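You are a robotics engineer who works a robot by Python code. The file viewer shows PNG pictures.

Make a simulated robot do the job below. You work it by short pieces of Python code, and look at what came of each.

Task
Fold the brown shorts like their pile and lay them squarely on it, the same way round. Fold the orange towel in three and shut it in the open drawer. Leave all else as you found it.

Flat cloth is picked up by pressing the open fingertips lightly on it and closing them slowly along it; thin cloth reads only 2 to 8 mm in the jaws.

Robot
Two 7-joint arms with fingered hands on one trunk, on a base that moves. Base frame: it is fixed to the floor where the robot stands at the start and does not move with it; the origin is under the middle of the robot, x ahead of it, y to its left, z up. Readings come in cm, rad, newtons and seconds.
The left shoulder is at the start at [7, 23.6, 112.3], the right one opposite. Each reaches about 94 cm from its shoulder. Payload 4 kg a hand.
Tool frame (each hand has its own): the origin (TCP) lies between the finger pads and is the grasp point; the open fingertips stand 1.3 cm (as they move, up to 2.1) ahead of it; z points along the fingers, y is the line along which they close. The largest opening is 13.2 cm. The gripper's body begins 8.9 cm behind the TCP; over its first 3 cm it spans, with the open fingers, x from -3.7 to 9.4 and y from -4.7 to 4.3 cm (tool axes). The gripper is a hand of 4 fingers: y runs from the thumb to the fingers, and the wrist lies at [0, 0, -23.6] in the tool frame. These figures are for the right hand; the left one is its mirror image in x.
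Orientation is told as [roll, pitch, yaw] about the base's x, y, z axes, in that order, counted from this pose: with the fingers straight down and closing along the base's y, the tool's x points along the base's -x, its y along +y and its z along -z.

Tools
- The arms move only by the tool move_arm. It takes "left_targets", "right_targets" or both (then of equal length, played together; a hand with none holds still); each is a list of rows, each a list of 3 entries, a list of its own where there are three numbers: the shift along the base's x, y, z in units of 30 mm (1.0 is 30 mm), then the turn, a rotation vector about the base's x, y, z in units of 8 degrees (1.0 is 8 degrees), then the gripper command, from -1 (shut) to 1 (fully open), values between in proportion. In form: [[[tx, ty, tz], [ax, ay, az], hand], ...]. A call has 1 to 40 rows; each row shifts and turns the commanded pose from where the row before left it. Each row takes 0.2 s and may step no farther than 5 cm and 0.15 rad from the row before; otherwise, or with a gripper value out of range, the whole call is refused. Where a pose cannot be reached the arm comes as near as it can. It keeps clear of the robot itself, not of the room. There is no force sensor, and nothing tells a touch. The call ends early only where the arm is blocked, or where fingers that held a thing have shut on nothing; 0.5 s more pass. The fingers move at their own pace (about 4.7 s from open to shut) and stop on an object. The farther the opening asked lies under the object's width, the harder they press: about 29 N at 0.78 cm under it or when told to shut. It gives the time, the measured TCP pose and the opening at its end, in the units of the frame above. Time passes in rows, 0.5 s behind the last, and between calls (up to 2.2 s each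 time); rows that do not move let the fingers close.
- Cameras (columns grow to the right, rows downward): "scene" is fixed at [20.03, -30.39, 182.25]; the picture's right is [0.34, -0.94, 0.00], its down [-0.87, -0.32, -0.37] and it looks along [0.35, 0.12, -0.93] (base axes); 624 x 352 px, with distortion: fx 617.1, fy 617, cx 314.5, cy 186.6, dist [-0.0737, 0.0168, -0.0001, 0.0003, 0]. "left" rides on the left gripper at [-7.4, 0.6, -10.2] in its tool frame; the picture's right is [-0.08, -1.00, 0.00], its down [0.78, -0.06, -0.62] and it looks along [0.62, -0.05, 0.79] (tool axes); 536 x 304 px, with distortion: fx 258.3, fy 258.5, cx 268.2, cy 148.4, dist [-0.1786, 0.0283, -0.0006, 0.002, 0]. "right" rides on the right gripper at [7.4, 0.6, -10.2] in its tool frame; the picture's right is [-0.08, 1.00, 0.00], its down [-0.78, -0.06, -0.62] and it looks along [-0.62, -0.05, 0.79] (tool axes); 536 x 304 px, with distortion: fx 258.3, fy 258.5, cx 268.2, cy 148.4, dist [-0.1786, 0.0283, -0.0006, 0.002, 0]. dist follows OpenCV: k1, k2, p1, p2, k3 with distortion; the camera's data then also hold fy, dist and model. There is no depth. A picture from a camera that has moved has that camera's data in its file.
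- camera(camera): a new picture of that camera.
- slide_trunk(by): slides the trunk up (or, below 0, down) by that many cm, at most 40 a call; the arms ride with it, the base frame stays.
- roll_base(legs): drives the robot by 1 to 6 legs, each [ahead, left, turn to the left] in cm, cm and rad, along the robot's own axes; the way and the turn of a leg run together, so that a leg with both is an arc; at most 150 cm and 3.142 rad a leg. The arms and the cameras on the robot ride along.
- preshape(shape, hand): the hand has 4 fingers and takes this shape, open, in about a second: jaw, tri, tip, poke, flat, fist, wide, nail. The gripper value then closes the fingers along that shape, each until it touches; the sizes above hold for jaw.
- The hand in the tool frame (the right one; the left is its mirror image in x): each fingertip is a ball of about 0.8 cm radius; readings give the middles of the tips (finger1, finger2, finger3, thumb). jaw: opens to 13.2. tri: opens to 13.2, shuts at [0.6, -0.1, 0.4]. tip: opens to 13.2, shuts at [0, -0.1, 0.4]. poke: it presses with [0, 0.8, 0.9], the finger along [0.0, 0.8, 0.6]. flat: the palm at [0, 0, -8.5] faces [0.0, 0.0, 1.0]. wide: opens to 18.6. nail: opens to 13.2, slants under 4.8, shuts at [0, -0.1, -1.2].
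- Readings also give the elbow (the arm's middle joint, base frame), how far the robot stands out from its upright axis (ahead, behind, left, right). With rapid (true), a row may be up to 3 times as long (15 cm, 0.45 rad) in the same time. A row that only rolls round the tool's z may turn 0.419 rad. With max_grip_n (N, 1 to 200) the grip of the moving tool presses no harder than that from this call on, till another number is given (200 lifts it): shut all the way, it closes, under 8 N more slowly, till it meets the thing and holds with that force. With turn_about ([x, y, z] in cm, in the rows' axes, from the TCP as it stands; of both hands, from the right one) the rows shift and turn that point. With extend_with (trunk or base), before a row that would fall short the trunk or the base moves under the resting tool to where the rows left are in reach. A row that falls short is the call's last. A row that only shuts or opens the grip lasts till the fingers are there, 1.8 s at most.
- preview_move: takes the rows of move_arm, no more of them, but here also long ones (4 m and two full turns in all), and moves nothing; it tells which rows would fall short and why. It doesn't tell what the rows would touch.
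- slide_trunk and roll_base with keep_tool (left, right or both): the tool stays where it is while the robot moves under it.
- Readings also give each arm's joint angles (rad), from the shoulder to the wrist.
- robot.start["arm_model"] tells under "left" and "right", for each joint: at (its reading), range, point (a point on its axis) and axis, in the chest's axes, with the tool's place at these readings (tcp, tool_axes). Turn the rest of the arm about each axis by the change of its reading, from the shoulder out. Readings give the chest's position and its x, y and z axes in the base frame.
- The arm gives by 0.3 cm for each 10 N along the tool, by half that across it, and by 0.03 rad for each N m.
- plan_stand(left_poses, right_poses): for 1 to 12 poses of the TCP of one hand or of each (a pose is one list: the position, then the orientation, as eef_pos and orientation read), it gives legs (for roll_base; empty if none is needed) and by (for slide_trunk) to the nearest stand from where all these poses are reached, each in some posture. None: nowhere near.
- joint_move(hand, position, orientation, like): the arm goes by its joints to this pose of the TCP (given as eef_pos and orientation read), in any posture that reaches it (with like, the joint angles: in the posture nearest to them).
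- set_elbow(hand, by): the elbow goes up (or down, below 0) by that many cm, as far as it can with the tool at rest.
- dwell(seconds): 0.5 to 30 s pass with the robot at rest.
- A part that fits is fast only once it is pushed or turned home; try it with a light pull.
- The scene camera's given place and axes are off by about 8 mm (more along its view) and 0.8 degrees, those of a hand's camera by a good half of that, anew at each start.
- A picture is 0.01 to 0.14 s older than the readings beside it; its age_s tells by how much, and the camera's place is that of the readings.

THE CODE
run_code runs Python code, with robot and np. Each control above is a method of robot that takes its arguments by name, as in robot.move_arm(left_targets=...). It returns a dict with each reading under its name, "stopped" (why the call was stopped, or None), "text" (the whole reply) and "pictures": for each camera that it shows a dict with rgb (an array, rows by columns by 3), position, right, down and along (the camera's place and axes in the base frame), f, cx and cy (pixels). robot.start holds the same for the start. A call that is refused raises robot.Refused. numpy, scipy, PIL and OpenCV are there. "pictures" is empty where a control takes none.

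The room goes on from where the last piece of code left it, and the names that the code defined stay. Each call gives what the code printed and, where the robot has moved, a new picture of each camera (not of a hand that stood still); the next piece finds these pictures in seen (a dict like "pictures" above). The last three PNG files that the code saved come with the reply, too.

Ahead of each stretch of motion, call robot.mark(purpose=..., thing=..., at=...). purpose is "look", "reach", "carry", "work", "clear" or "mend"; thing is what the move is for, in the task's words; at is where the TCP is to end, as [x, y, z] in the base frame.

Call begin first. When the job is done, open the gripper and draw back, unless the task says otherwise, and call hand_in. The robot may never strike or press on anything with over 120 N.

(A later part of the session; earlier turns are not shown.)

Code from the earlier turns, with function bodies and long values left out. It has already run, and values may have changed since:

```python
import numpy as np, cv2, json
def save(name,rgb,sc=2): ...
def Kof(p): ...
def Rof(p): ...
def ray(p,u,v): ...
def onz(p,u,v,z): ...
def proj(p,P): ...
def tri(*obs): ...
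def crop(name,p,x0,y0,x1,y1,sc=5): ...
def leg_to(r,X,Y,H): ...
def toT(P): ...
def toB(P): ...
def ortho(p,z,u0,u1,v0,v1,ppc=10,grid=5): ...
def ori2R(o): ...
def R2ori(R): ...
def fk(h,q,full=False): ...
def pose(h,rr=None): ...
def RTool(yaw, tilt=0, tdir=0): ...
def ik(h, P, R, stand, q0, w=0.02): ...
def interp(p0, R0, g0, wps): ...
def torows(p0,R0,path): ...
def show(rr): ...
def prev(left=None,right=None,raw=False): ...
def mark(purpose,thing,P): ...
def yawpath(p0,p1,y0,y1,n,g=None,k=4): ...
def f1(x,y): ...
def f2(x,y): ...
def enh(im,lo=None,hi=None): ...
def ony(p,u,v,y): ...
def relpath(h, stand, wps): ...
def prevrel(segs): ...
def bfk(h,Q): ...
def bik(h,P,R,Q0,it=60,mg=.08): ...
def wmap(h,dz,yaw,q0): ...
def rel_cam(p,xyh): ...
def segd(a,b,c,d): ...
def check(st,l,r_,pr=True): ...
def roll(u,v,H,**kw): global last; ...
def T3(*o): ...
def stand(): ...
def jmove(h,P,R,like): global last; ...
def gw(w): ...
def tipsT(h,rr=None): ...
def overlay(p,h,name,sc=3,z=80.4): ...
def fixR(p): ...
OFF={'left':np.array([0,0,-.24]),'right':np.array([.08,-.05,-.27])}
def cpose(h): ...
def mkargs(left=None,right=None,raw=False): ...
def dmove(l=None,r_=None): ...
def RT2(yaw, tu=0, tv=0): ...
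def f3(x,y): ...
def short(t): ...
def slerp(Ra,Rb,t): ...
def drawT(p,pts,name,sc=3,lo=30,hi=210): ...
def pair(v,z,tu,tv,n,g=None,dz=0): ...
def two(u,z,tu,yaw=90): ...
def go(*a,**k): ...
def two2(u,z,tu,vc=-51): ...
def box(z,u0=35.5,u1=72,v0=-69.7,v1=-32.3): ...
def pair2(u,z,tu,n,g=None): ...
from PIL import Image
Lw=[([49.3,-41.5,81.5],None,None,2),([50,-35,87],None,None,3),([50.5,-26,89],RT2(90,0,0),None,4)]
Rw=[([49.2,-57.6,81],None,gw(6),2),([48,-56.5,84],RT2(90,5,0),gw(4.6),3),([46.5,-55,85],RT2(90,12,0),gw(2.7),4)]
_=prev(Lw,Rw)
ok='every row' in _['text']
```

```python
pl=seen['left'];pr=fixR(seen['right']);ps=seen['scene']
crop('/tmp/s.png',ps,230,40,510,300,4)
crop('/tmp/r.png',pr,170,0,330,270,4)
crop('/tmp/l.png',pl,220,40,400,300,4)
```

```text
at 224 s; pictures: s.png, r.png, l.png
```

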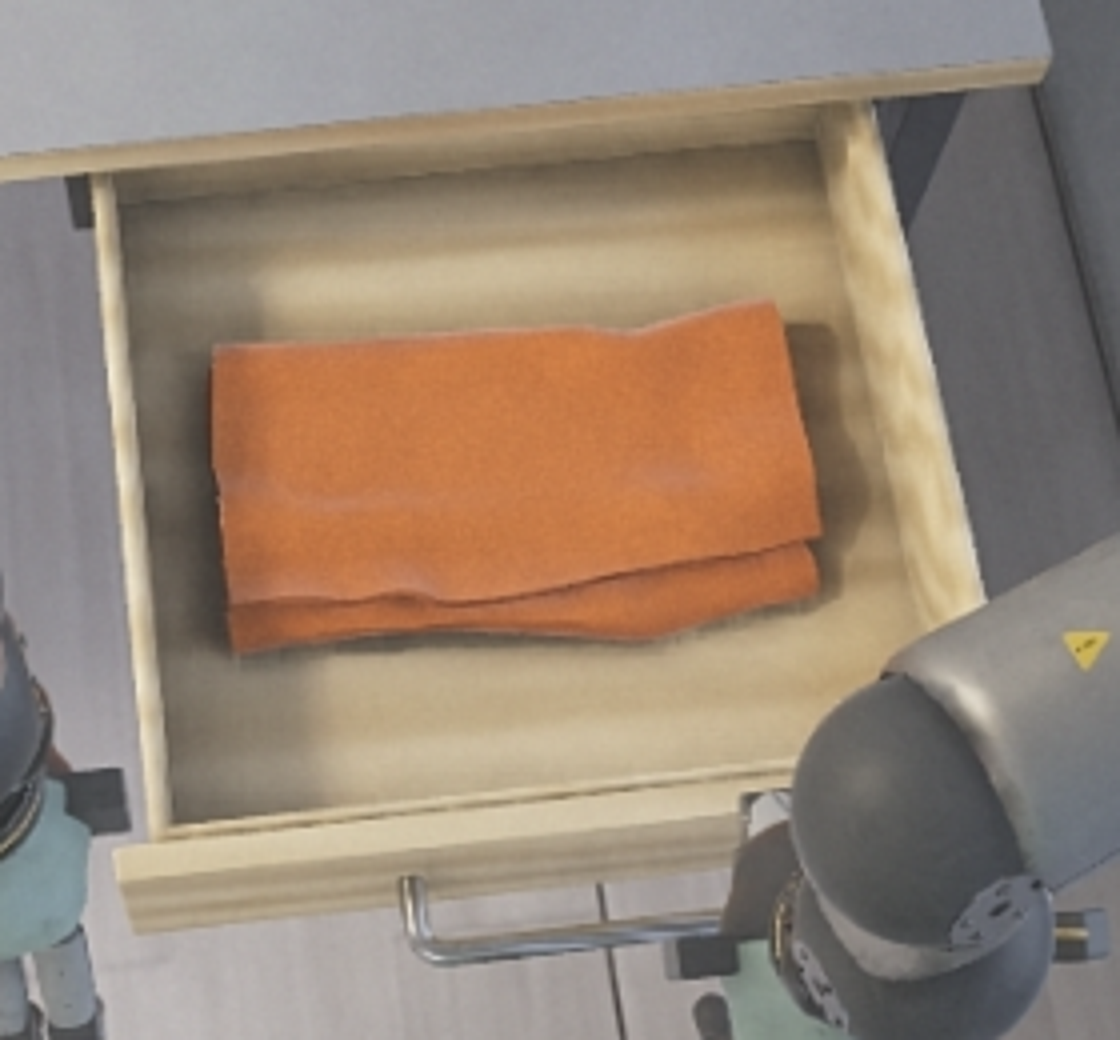

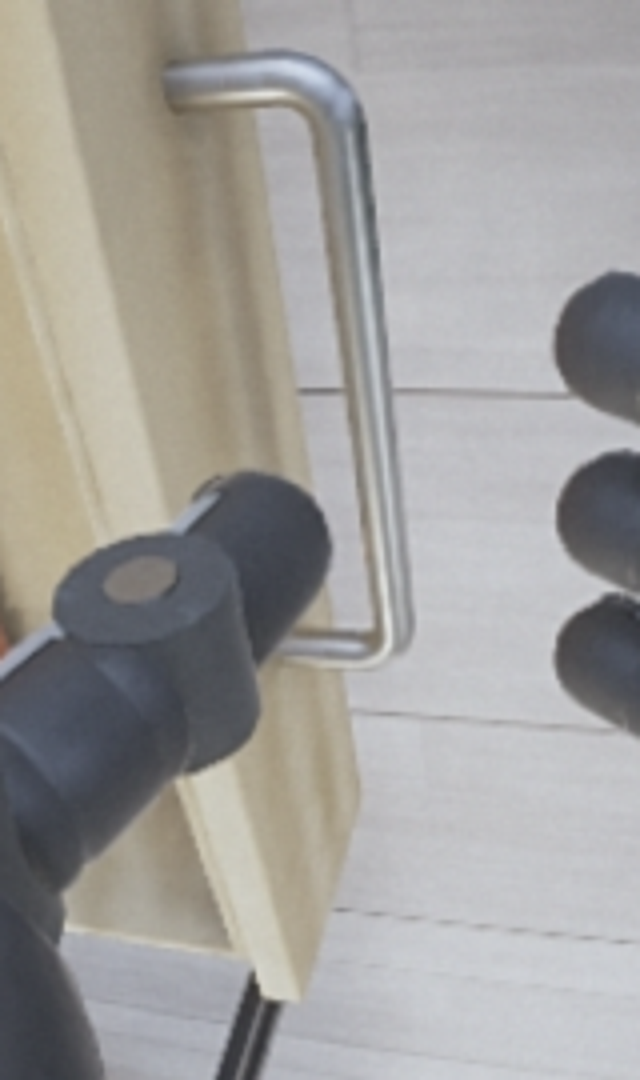

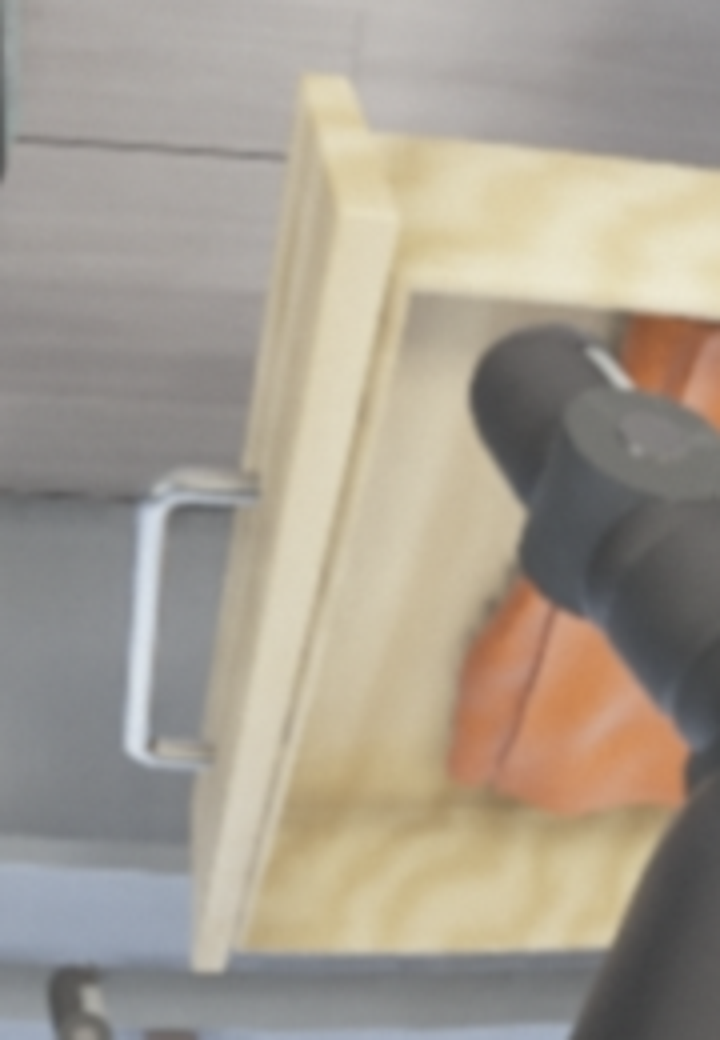

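```python
S=lambda x,y:(ps,230+x/4-.4,40+y/4-.4)
Rr=lambda x,y:(pr,170+x/4-.4,y/4-.4)
Ll=lambda x,y:(pl,220+x/4-.4,40+y/4-.4)
print('bar right corner',T3(Rr(340,80),Ll(135,758)))
print('bar left corner',T3(Rr(397,655),Ll(155,485)),T3(Rr(397,655),Ll(155,485),S(422,955)))
print('post right root',T3(Rr(168,88),Ll(210,755)))
print('post left root',T3(Ll(257,487),S(410,878)))
print('panel top left outer',T3(Rr(298,1000),Ll(340,215)),T3(Rr(298,1000),Ll(340,215),S(118,880)))
print('panel top left inner',T3(Rr(262,997),Ll(398,215)))
print('panel bottom left outer',T3(Rr(360,795),Ll(303,75)))
for z in (66,68,70,72,74,76,78): print(z,'rail low front',toT(onz(*S(75,228),z)),'table low edge',toT(onz(*S(90,173),z)),'drawer back floor',toT(onz(*S(125,205),z)))
save('/tmp/l.png',enh(pl['rgb'],20,230),2.4)
```

```text
bar right corner (array([ 29.29, -58.21,  72.66]), [0.13, 0.13])
bar left corner (array([ 29.26, -42.06,  72.68]), [0.12, 0.12]) (array([ 29.31, -42.33,  72.73]), [0.17, 0.3, 0.35])
post right root (array([ 32.94, -58.2 ,  72.48]), [0.47, 0.47])
post left root (array([ 32.99, -42.54,  71.96]), [0.29, 0.29])
panel top left outer (array([ 32.9 , -29.33,  77.46]), [0.07, 0.07]) (array([ 32.98, -29.44,  77.48]), [0.06, 0.19, 0.22])
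panel top left inner (array([ 34.26, -29.18,  77.5 ]), [0.09, 0.09])
panel bottom left outer (array([ 32.87, -29.29,  67.67]), [0.08, 0.08])
66 rail low front [ 72.55 -29.38  66.  ] table low edge [ 75.88 -30.43  66.  ] drawer back floor [ 73.66 -32.17  66.  ]
68 rail low front [ 71.38 -29.49  68.  ] table low edge [ 74.65 -30.53  68.  ] drawer back floor [ 72.48 -32.24  68.  ]
70 rail low front [ 70.21 -29.61  70.  ] table low edge [ 73.43 -30.62  70.  ] drawer back floor [ 71.29 -32.3   70.  ]
72 rail low front [ 69.04 -29.72  72.  ] table low edge [ 72.2  -30.72  72.  ] drawer back floor [ 70.1  -32.37  72.  ]
74 rail low front [ 67.87 -29.84  74.  ] table low edge [ 70.97 -30.82  74.  ] drawer back floor [ 68.91 -32.44  74.  ]
76 rail low front [ 66.7  -29.96  76.  ] table low edge [ 69.74 -30.92  76.  ] drawer back floor [ 67.72 -32.51  76.  ]
78 rail low front [ 65.53 -30.07  78.  ] table low edge [ 68.52 -31.01  78.  ] drawer back floor [ 66.53 -32.57  78.  ]
at 224 s; pictures: l.png
```

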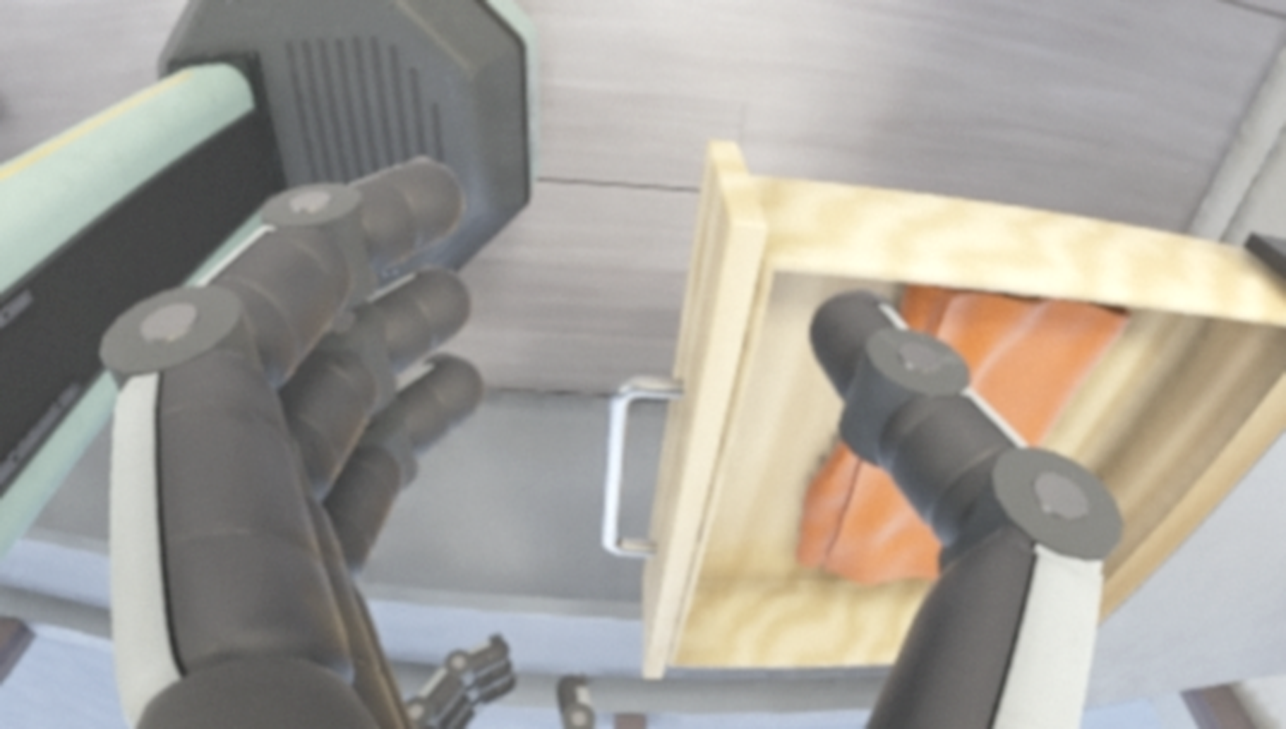

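```python
print('rail',T3(S(75,228),(pl,1245/2.4,243/2.4)))
Rw=[([23.6,-53.5,79],RT2(90,22,0),gw(1.0),4),([23.8,-51.8,73.2],RT2(90,30,0),-1,4),([25.2,-51,71.6],RT2(90,33,0),-1,2),
    ([28.2,-51,71.4],RT2(90,34,0),-1,4),([55,-51,71.4],RT2(90,43,0),-1,18),([58.5,-51,71.4],RT2(90,44,0),-1,4)]
_=prev(None,Rw+[([65,-51,71.4],RT2(90,45,0),-1,4)]); ok='every row' in _['text']; print(ok)
if ok:
    mark('reach','drawer handle',Rw[2][0])
    rr=go(None,Rw[:3])
    if rr['stopped'] is None:
        mark('work','drawer',Rw[-1][0])
        rr=go(None,Rw[3:])
```

```text
rail (array([ 71.18, -30.02,  67.6 ]), [0.65, 0.65])
every row is in reach
right fingertips at the last pose, as now bent (base frame): [[80.9, -19.5, 69.5], [79.9, -17.5, 69.4], [78.9, -15.4, 69.4], [82.6, -16.1, 72.7]]
True
right aim-measured [-0.04 -0.03  0.06]
t 226.4 stopped None
left [ 29.14 -26.29  89.05] ori [ 0.17  0.11 90.28] w 6.91 q [ 1.84  0.72 -2.12  2.21 -1.16 -0.05 -0.17] elb [ 22.23  -1.45 131.99]
   tips [[-2.28, 4.34, 0.6], [-0.11, 4.31, 0.51], [2.37, 4.12, 0.44], [-0.04, -4.49, 0.28]]
right [ 25.24 -50.97  71.54] ori [-32.89   0.23  90.  ] w 0.0 q [ 1.28 -0.1  -2.4   1.94 -1.35 -1.02  0.76] elb [ 28.77 -63.63 114.2 ]
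   tips [[2.33, 0.37, 0.54], [0.03, 0.65, 0.57], [-2.26, 0.35, 0.53], [0.01, -0.64, 0.28]]
base [-11.  -46.6] 1.6 chest z 126.19
right aim-measured [ 0.18 -0.09  0.19]
t 232.1 stopped None
left [ 29.15 -26.3   89.05] ori [ 0.17  0.   90.28] w 6.91 q [ 1.84  0.72 -2.12  2.21 -1.16 -0.05 -0.17] elb [ 22.23  -1.45 131.99]
   tips [[-2.28, 4.34, 0.6], [-0.11, 4.31, 0.51], [2.37, 4.12, 0.44], [-0.04, -4.49, 0.28]]
right [ 58.32 -50.91  71.21] ori [-43.77   0.    90.4 ] w 0.0 q [ 1.28  0.14 -2.21  1.18 -0.45 -0.71 -0.58] elb [ 29.53 -71.81 114.48]
   tips [[2.3, -0.64, 0.09], [0.02, 1.13, 0.76], [-2.38, -0.6, 0.08], [-0.04, 0.54, -0.31]]
base [-11.  -46.6] 1.6 chest z 126.13
at 232 s; pictures: scene, right
```

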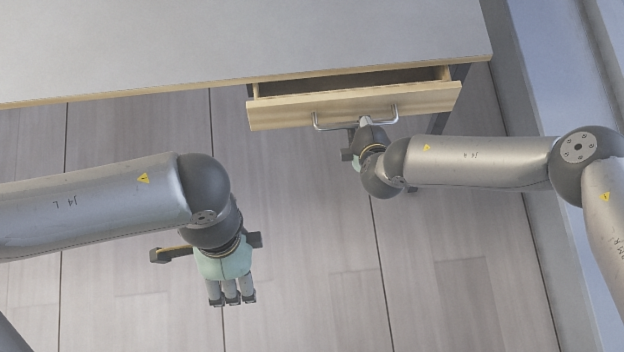

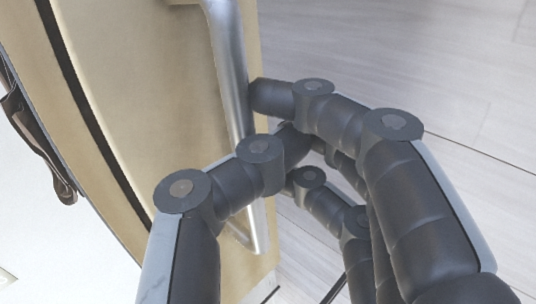

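```python
pr=fixR(seen['right']);ps=seen['scene']
pl=robot.camera(camera='left')['pictures']['left']
crop('/tmp/s.png',ps,230,40,500,170,5)
save('/tmp/r.png',pr['rgb'],2.4)
crop('/tmp/l.png',pl,400,40,536,280,4)
print(tipsT('right'))
```

```text
[[ 58.86 -53.21  71.59]
 [ 58.03 -50.93  69.88]
 [ 58.8  -48.53  71.57]
 [ 57.72 -50.88  71.06]]
at 232 s; pictures: s.png, r.png, l.png
```

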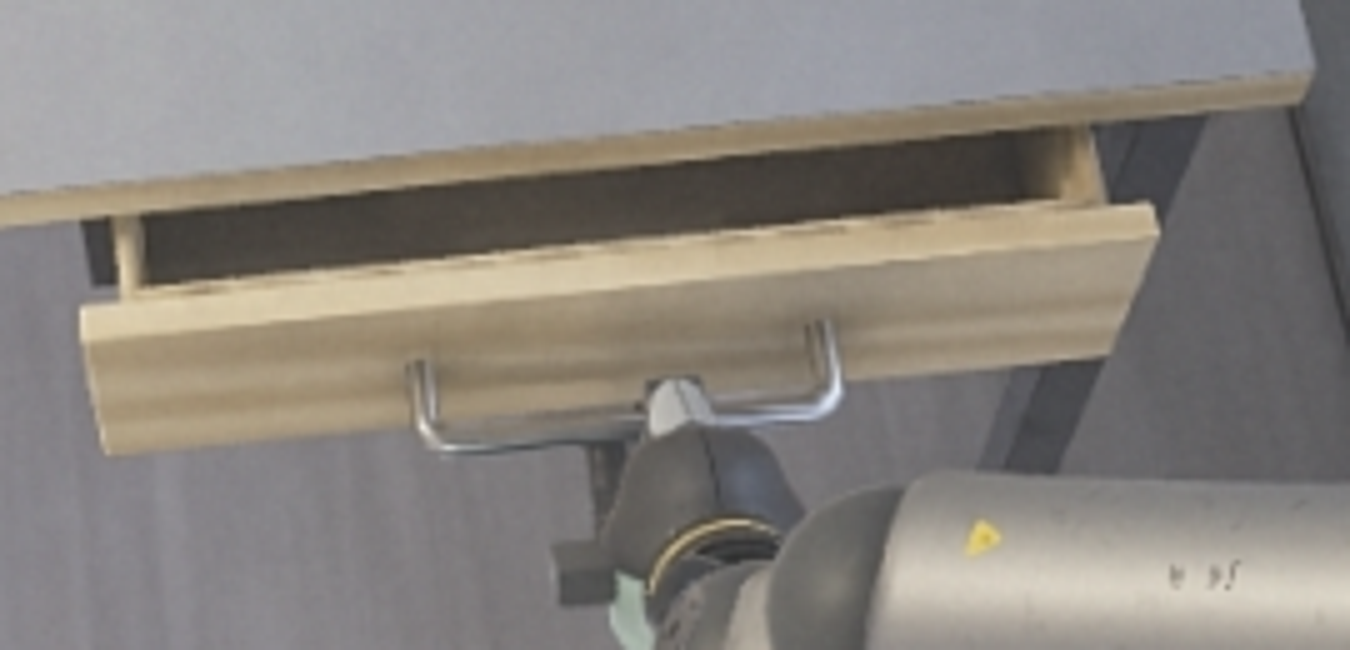

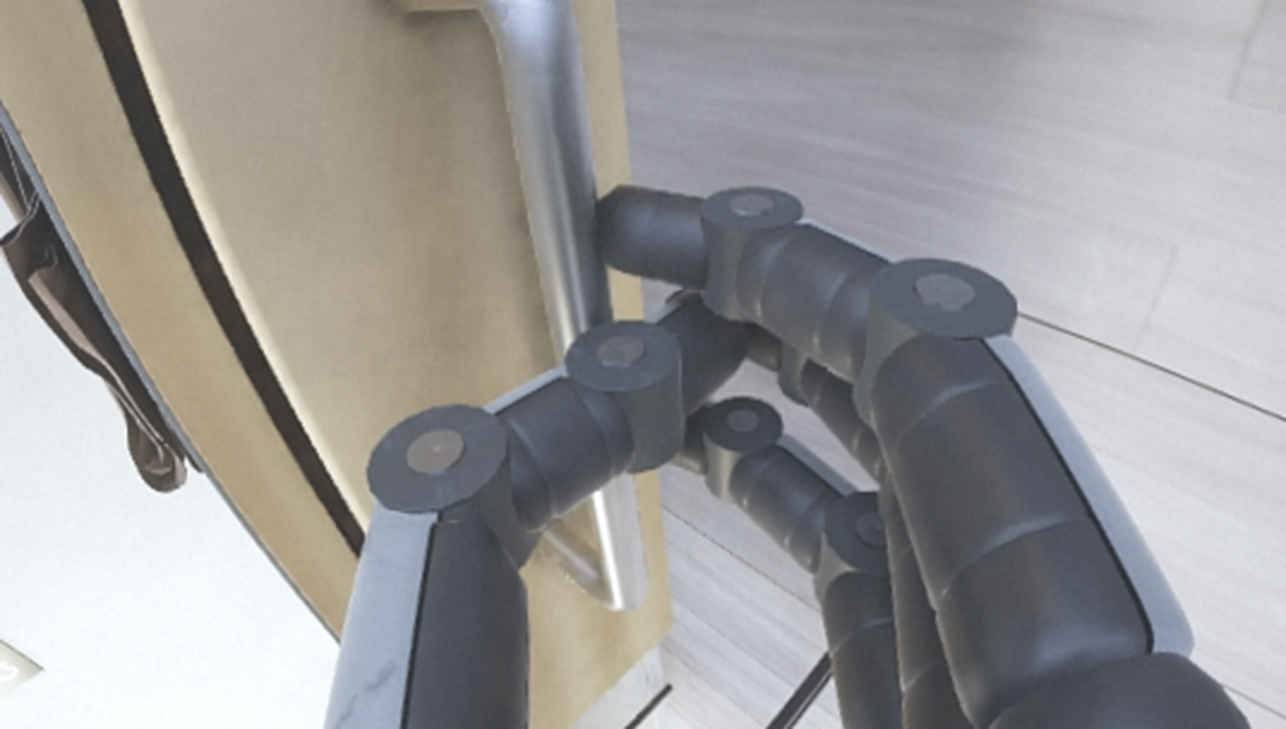

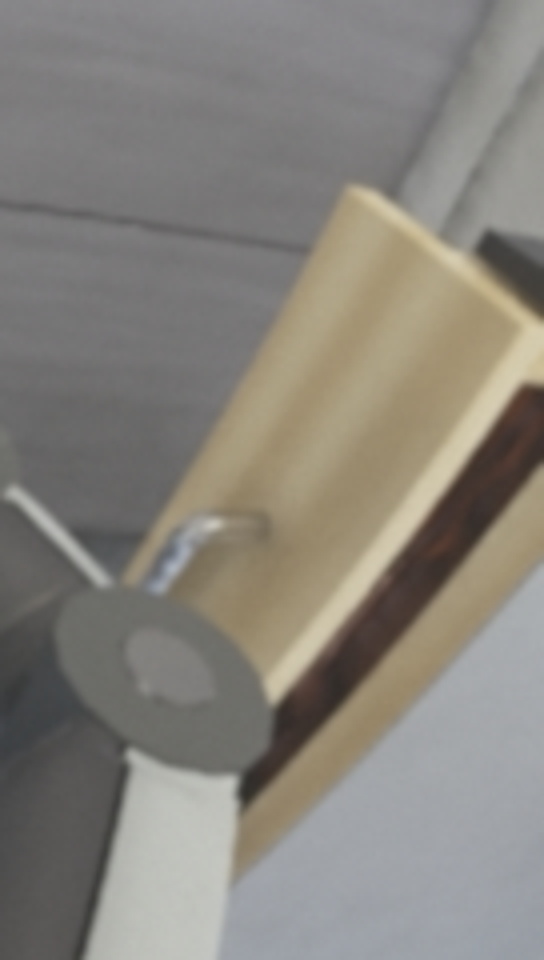

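```python
S5=lambda x,y:(ps,230+x/5-.4,40+y/5-.4)
L4=lambda x,y:(pl,400+x/4-.4,40+y/4-.4)
print('panel bottom-left outer',toT(onz(*S5(106,455),67.7)),T3(S5(106,455),L4(347,186)))
print('panel top-left outer',toT(onz(*S5(82,342),77.5)),'inner',toT(onz(*S5(80,305),77.5)))
print('rail low',toT(onz(*S5(92,285),67.7)),T3(S5(92,285),L4(487,231)))
print('table low edge',toT(onz(*S5(82,217),78)),'top edge',toT(onz(*S5(82,186),80)))
print('bar',toT(onz(*S5(433,445),72.65)),toT(onz(*S5(833,408),72.65)))
```

```text
panel bottom-left outer [ 63.44 -29.41  67.7 ] (array([ 64.2 , -29.54,  65.81]), [0.3, 0.3])
panel top-left outer [ 63.37 -29.42  77.5 ] inner [ 65.   -29.45  77.5 ]
rail low [ 71.56 -29.4   67.7 ] (array([ 71.74, -29.66,  67.02]), [0.36, 0.36])
table low edge [ 68.62 -29.83  78.  ] top edge [ 68.77 -30.04  80.  ]
bar [ 59.89 -42.65  72.65] [ 59.77 -58.72  72.65]
at 232 s; pictures: none, as the robot has not moved
```

```python
mark('work','drawer',[64,-51,71.4])
rr=go(None,[([62.5,-51,71.4],RT2(90,45,0),-1,5),([64.1,-51,71.4],RT2(90,45,0),-1,4)])
```

```text
right aim-measured [ 0.17 -0.07  0.09]
t 234.2 stopped None
left [ 29.1  -26.3   89.07] ori [ 0.17  0.11 90.28] w 6.91 q [ 1.84  0.72 -2.12  2.21 -1.16 -0.05 -0.17] elb [ 22.23  -1.45 131.99]
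   tips [[-2.28, 4.34, 0.6], [-0.11, 4.31, 0.51], [2.37, 4.12, 0.44], [-0.04, -4.49, 0.28]]
right [ 63.93 -50.93  71.31] ori [-45.09  -0.11  90.  ] w 0.0 q [ 1.23  0.07 -2.16  0.9  -0.39 -0.57 -0.71] elb [ 28.83 -69.34 112.68]
   tips [[2.39, -0.56, 0.08], [0.02, 1.13, 0.76], [-2.32, -0.51, 0.16], [-0.04, 0.54, -0.31]]
base [-11.  -46.6] 1.6 chest z 126.15
at 234 s; pictures: scene, right
```

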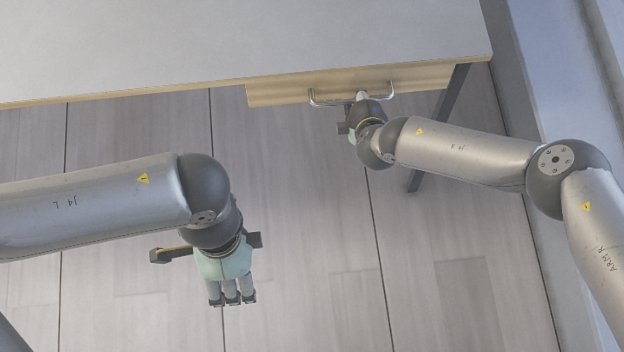

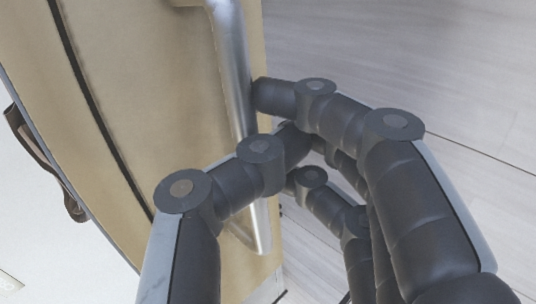

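```python
ps=seen['scene'];b0=ps
mark('work','drawer',[65.2,-51,71.4])
rr=go(None,[([65.6,-51,71.4],RT2(90,45,0),-1,5)])
print(tipsT('right'))
```

```text
right aim-measured [ 1.25 -0.1  -0.34]
t 235.7 stopped None
left [ 28.87 -26.36  89.14] ori [ 0.11  0.   90.23] w 6.91 q [ 1.84  0.72 -2.12  2.2  -1.16 -0.04 -0.18] elb [ 22.29  -1.62 131.99]
   tips [[-2.28, 4.34, 0.6], [-0.11, 4.31, 0.51], [2.37, 4.12, 0.44], [-0.04, -4.49, 0.28]]
right [ 64.35 -50.9   71.74] ori [-45.21   0.    90.23] w 0.0 q [ 1.22  0.06 -2.15  0.85 -0.39 -0.53 -0.73] elb [ 28.71 -68.74 112.51]
   tips [[2.34, -0.1, 0.26], [0.03, 2.16, 1.03], [-2.35, -0.12, 0.49], [0.02, 1.79, -1.08]]
base [-11.04 -46.6 ] 1.6 chest z 126.16
[[ 64.61 -53.24  71.63]
 [ 63.56 -50.93  69.48]
 [ 64.77 -48.55  71.48]
 [ 62.32 -50.93  71.23]]
at 236 s; pictures: scene, right
```

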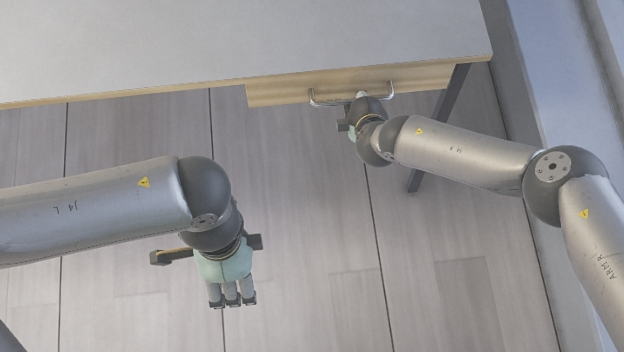

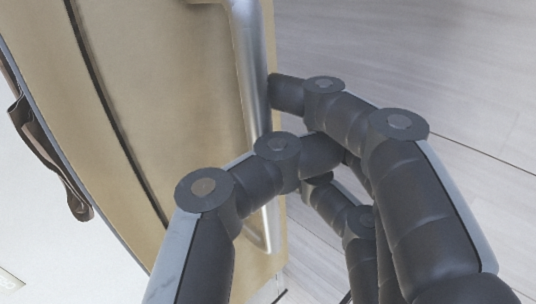

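```python
OFF['right']=np.zeros(3)
Rw=[([62.5,-51,71.4],RT2(90,45,0),-1,2),([58,-51.3,71.8],RT2(90,45,0),gw(0.8),2),([52,-54,77],RT2(90,42,0),gw(2.8),4),([48.5,-58,87],RT2(90,36,0),gw(5.3),5),([48,-61,96],RT2(90,30,0),gw(8),6)]
_=prev(None,Rw); ok='every row' in _['text']; print(ok)
if ok:
    mark('clear','drawer',Rw[-1][0])
    rr=go(None,Rw)
```

```text
every row is in reach
right fingertips at the last pose, as now bent (base frame): [[72.9, -35.1, 95.8], [70.5, -33.7, 94.1], [71.0, -30.9, 95.7], [69.8, -34.0, 96.1]]
True
right aim-measured [-1.73  0.44 -0.01]
t 240.0 stopped None
left [ 29.13 -26.4   89.07] ori [ 0.17  0.   90.28] w 6.91 q [ 1.84  0.72 -2.12  2.21 -1.16 -0.05 -0.17] elb [ 22.24  -1.47 132.02]
   tips [[-2.28, 4.34, 0.6], [-0.11, 4.31, 0.51], [2.37, 4.12, 0.44], [-0.04, -4.49, 0.28]]
right [ 49.73 -61.44  96.01] ori [-30.02  -0.11  89.48] w 4.9 q [ 1.7   0.65 -1.81  1.94 -1.24 -0.46 -0.29] elb [ 26.45 -88.02 129.4 ]
   tips [[2.36, 3.26, 0.57], [0.03, 3.37, 0.73], [-2.32, 3.36, 0.58], [0.04, -3.32, 0.45]]
base [-11.  -46.6] 1.6 chest z 126.23
at 240 s; pictures: scene, right
```

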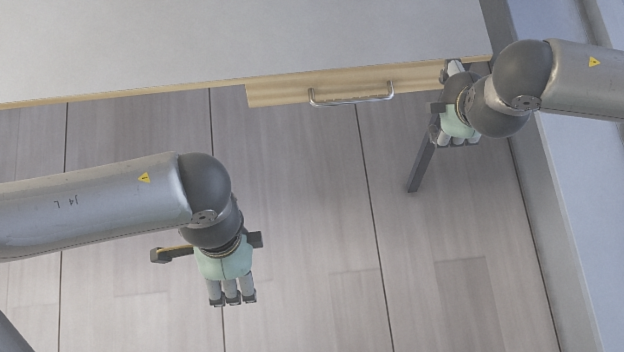

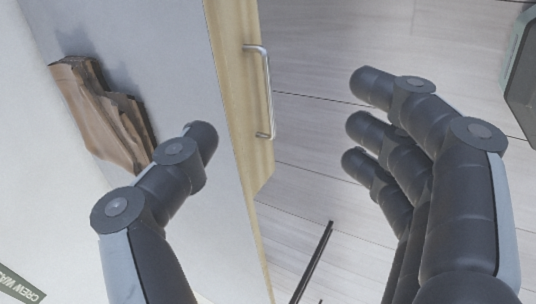

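```python
ps=robot.camera(camera='scene')['pictures']['scene'];pr=fixR(robot.camera(camera='right')['pictures']['right'])
pl=robot.camera(camera='left')['pictures']['left']
a=Image.fromarray(b0['rgb'][50:130,230:480]).resize((1250,400),Image.BICUBIC);b=Image.fromarray(ps['rgb'][50:130,230:480]).resize((1250,400),Image.BICUBIC)
Image.fromarray(np.vstack([np.array(a),np.array(b)])).save('/tmp/s.png')
Image.fromarray(enh(pr['rgb'],10,200)[20:220,20:300]).resize((1400,1000),Image.BICUBIC).save('/tmp/r.png')
crop('/tmp/l.png',pl,400,40,536,280,4)
t1=cv2.cvtColor(b0['rgb'][85:112,240:330],cv2.COLOR_RGB2GRAY).astype(np.float32);t2=cv2.cvtColor(ps['rgb'][85:112,240:330],cv2.COLOR_RGB2GRAY).astype(np.float32)
print(cv2.phaseCorrelate(t1,t2))
```

```text
((0.1216042801200814, 0.5567533933888793), 0.9440637714087717)
at 240 s; pictures: s.png, r.png, l.png
```

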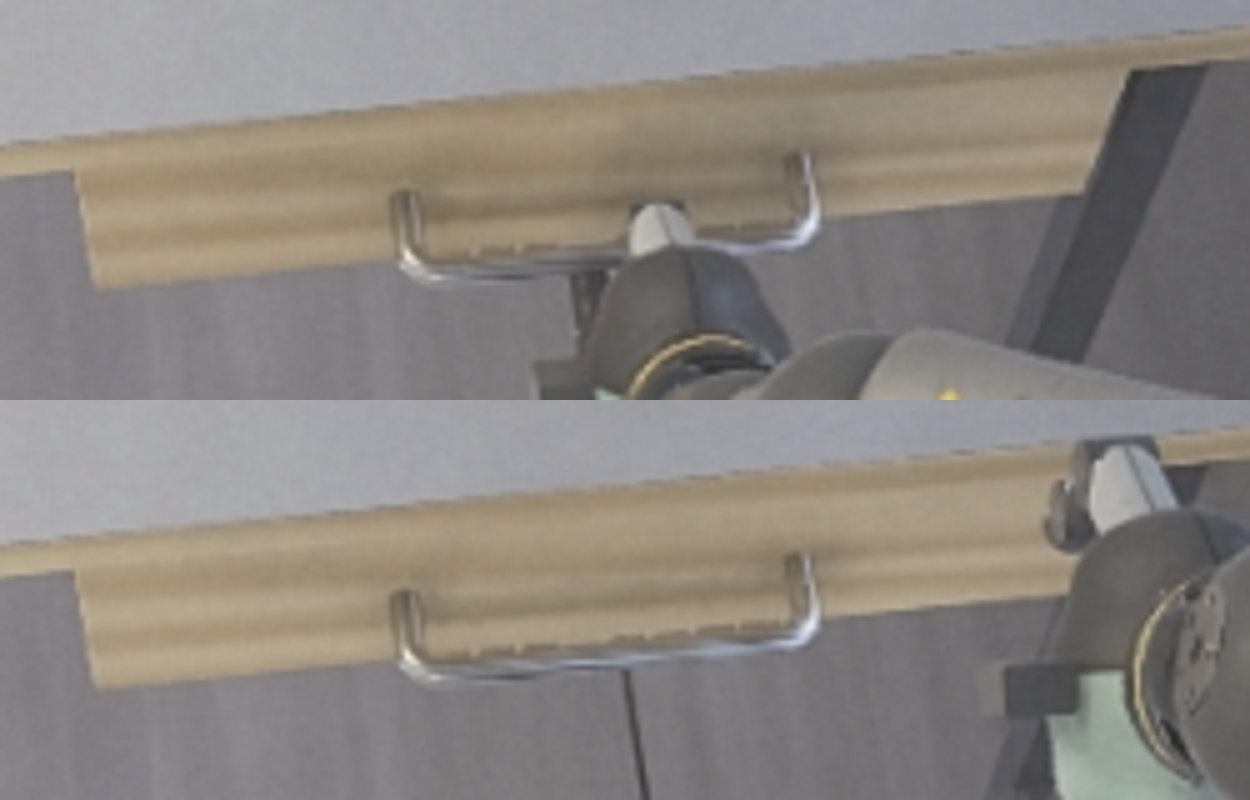

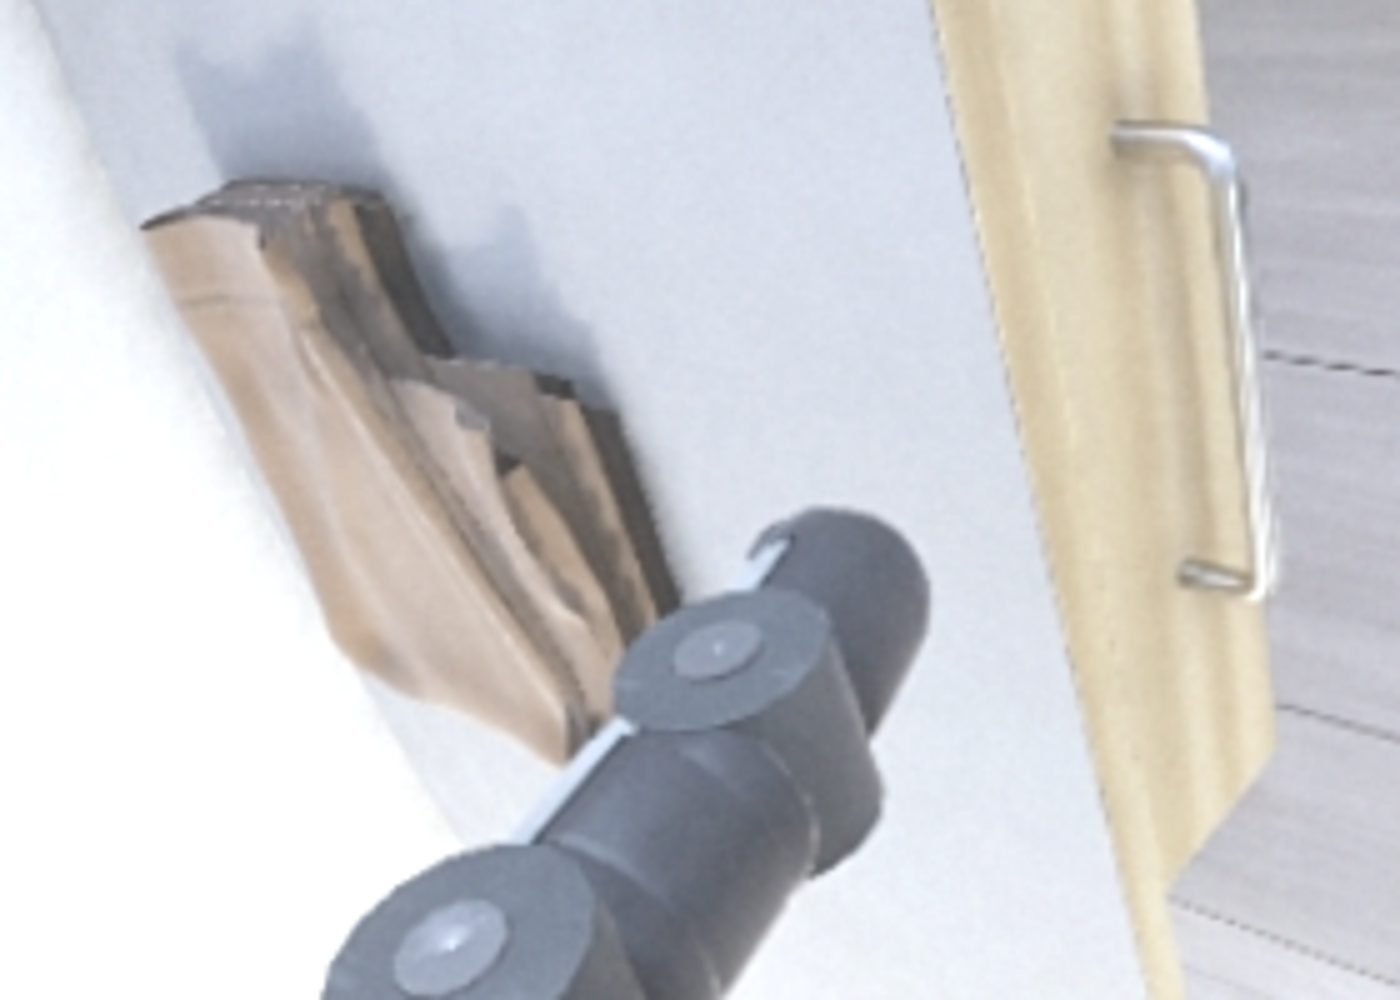

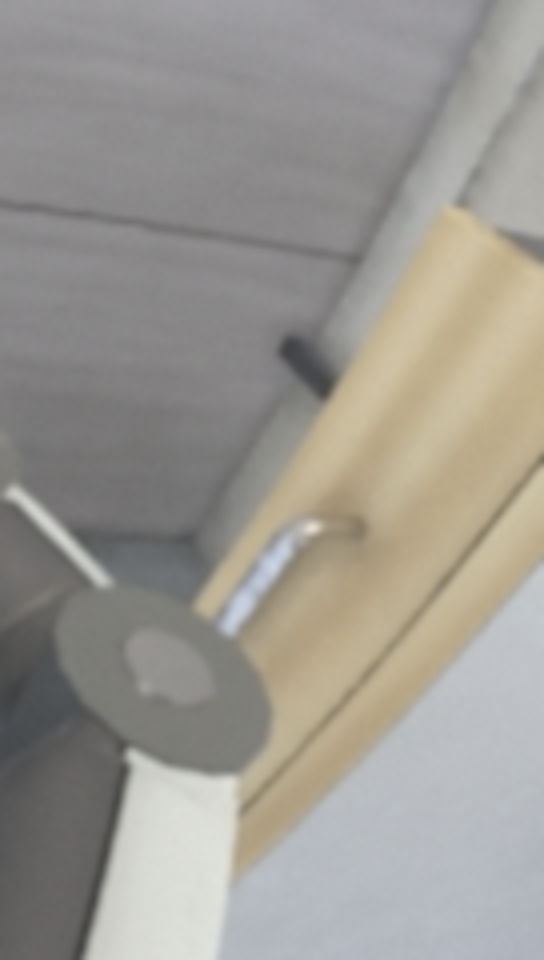

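Request:
hand_in()

```text
Handed in.
```

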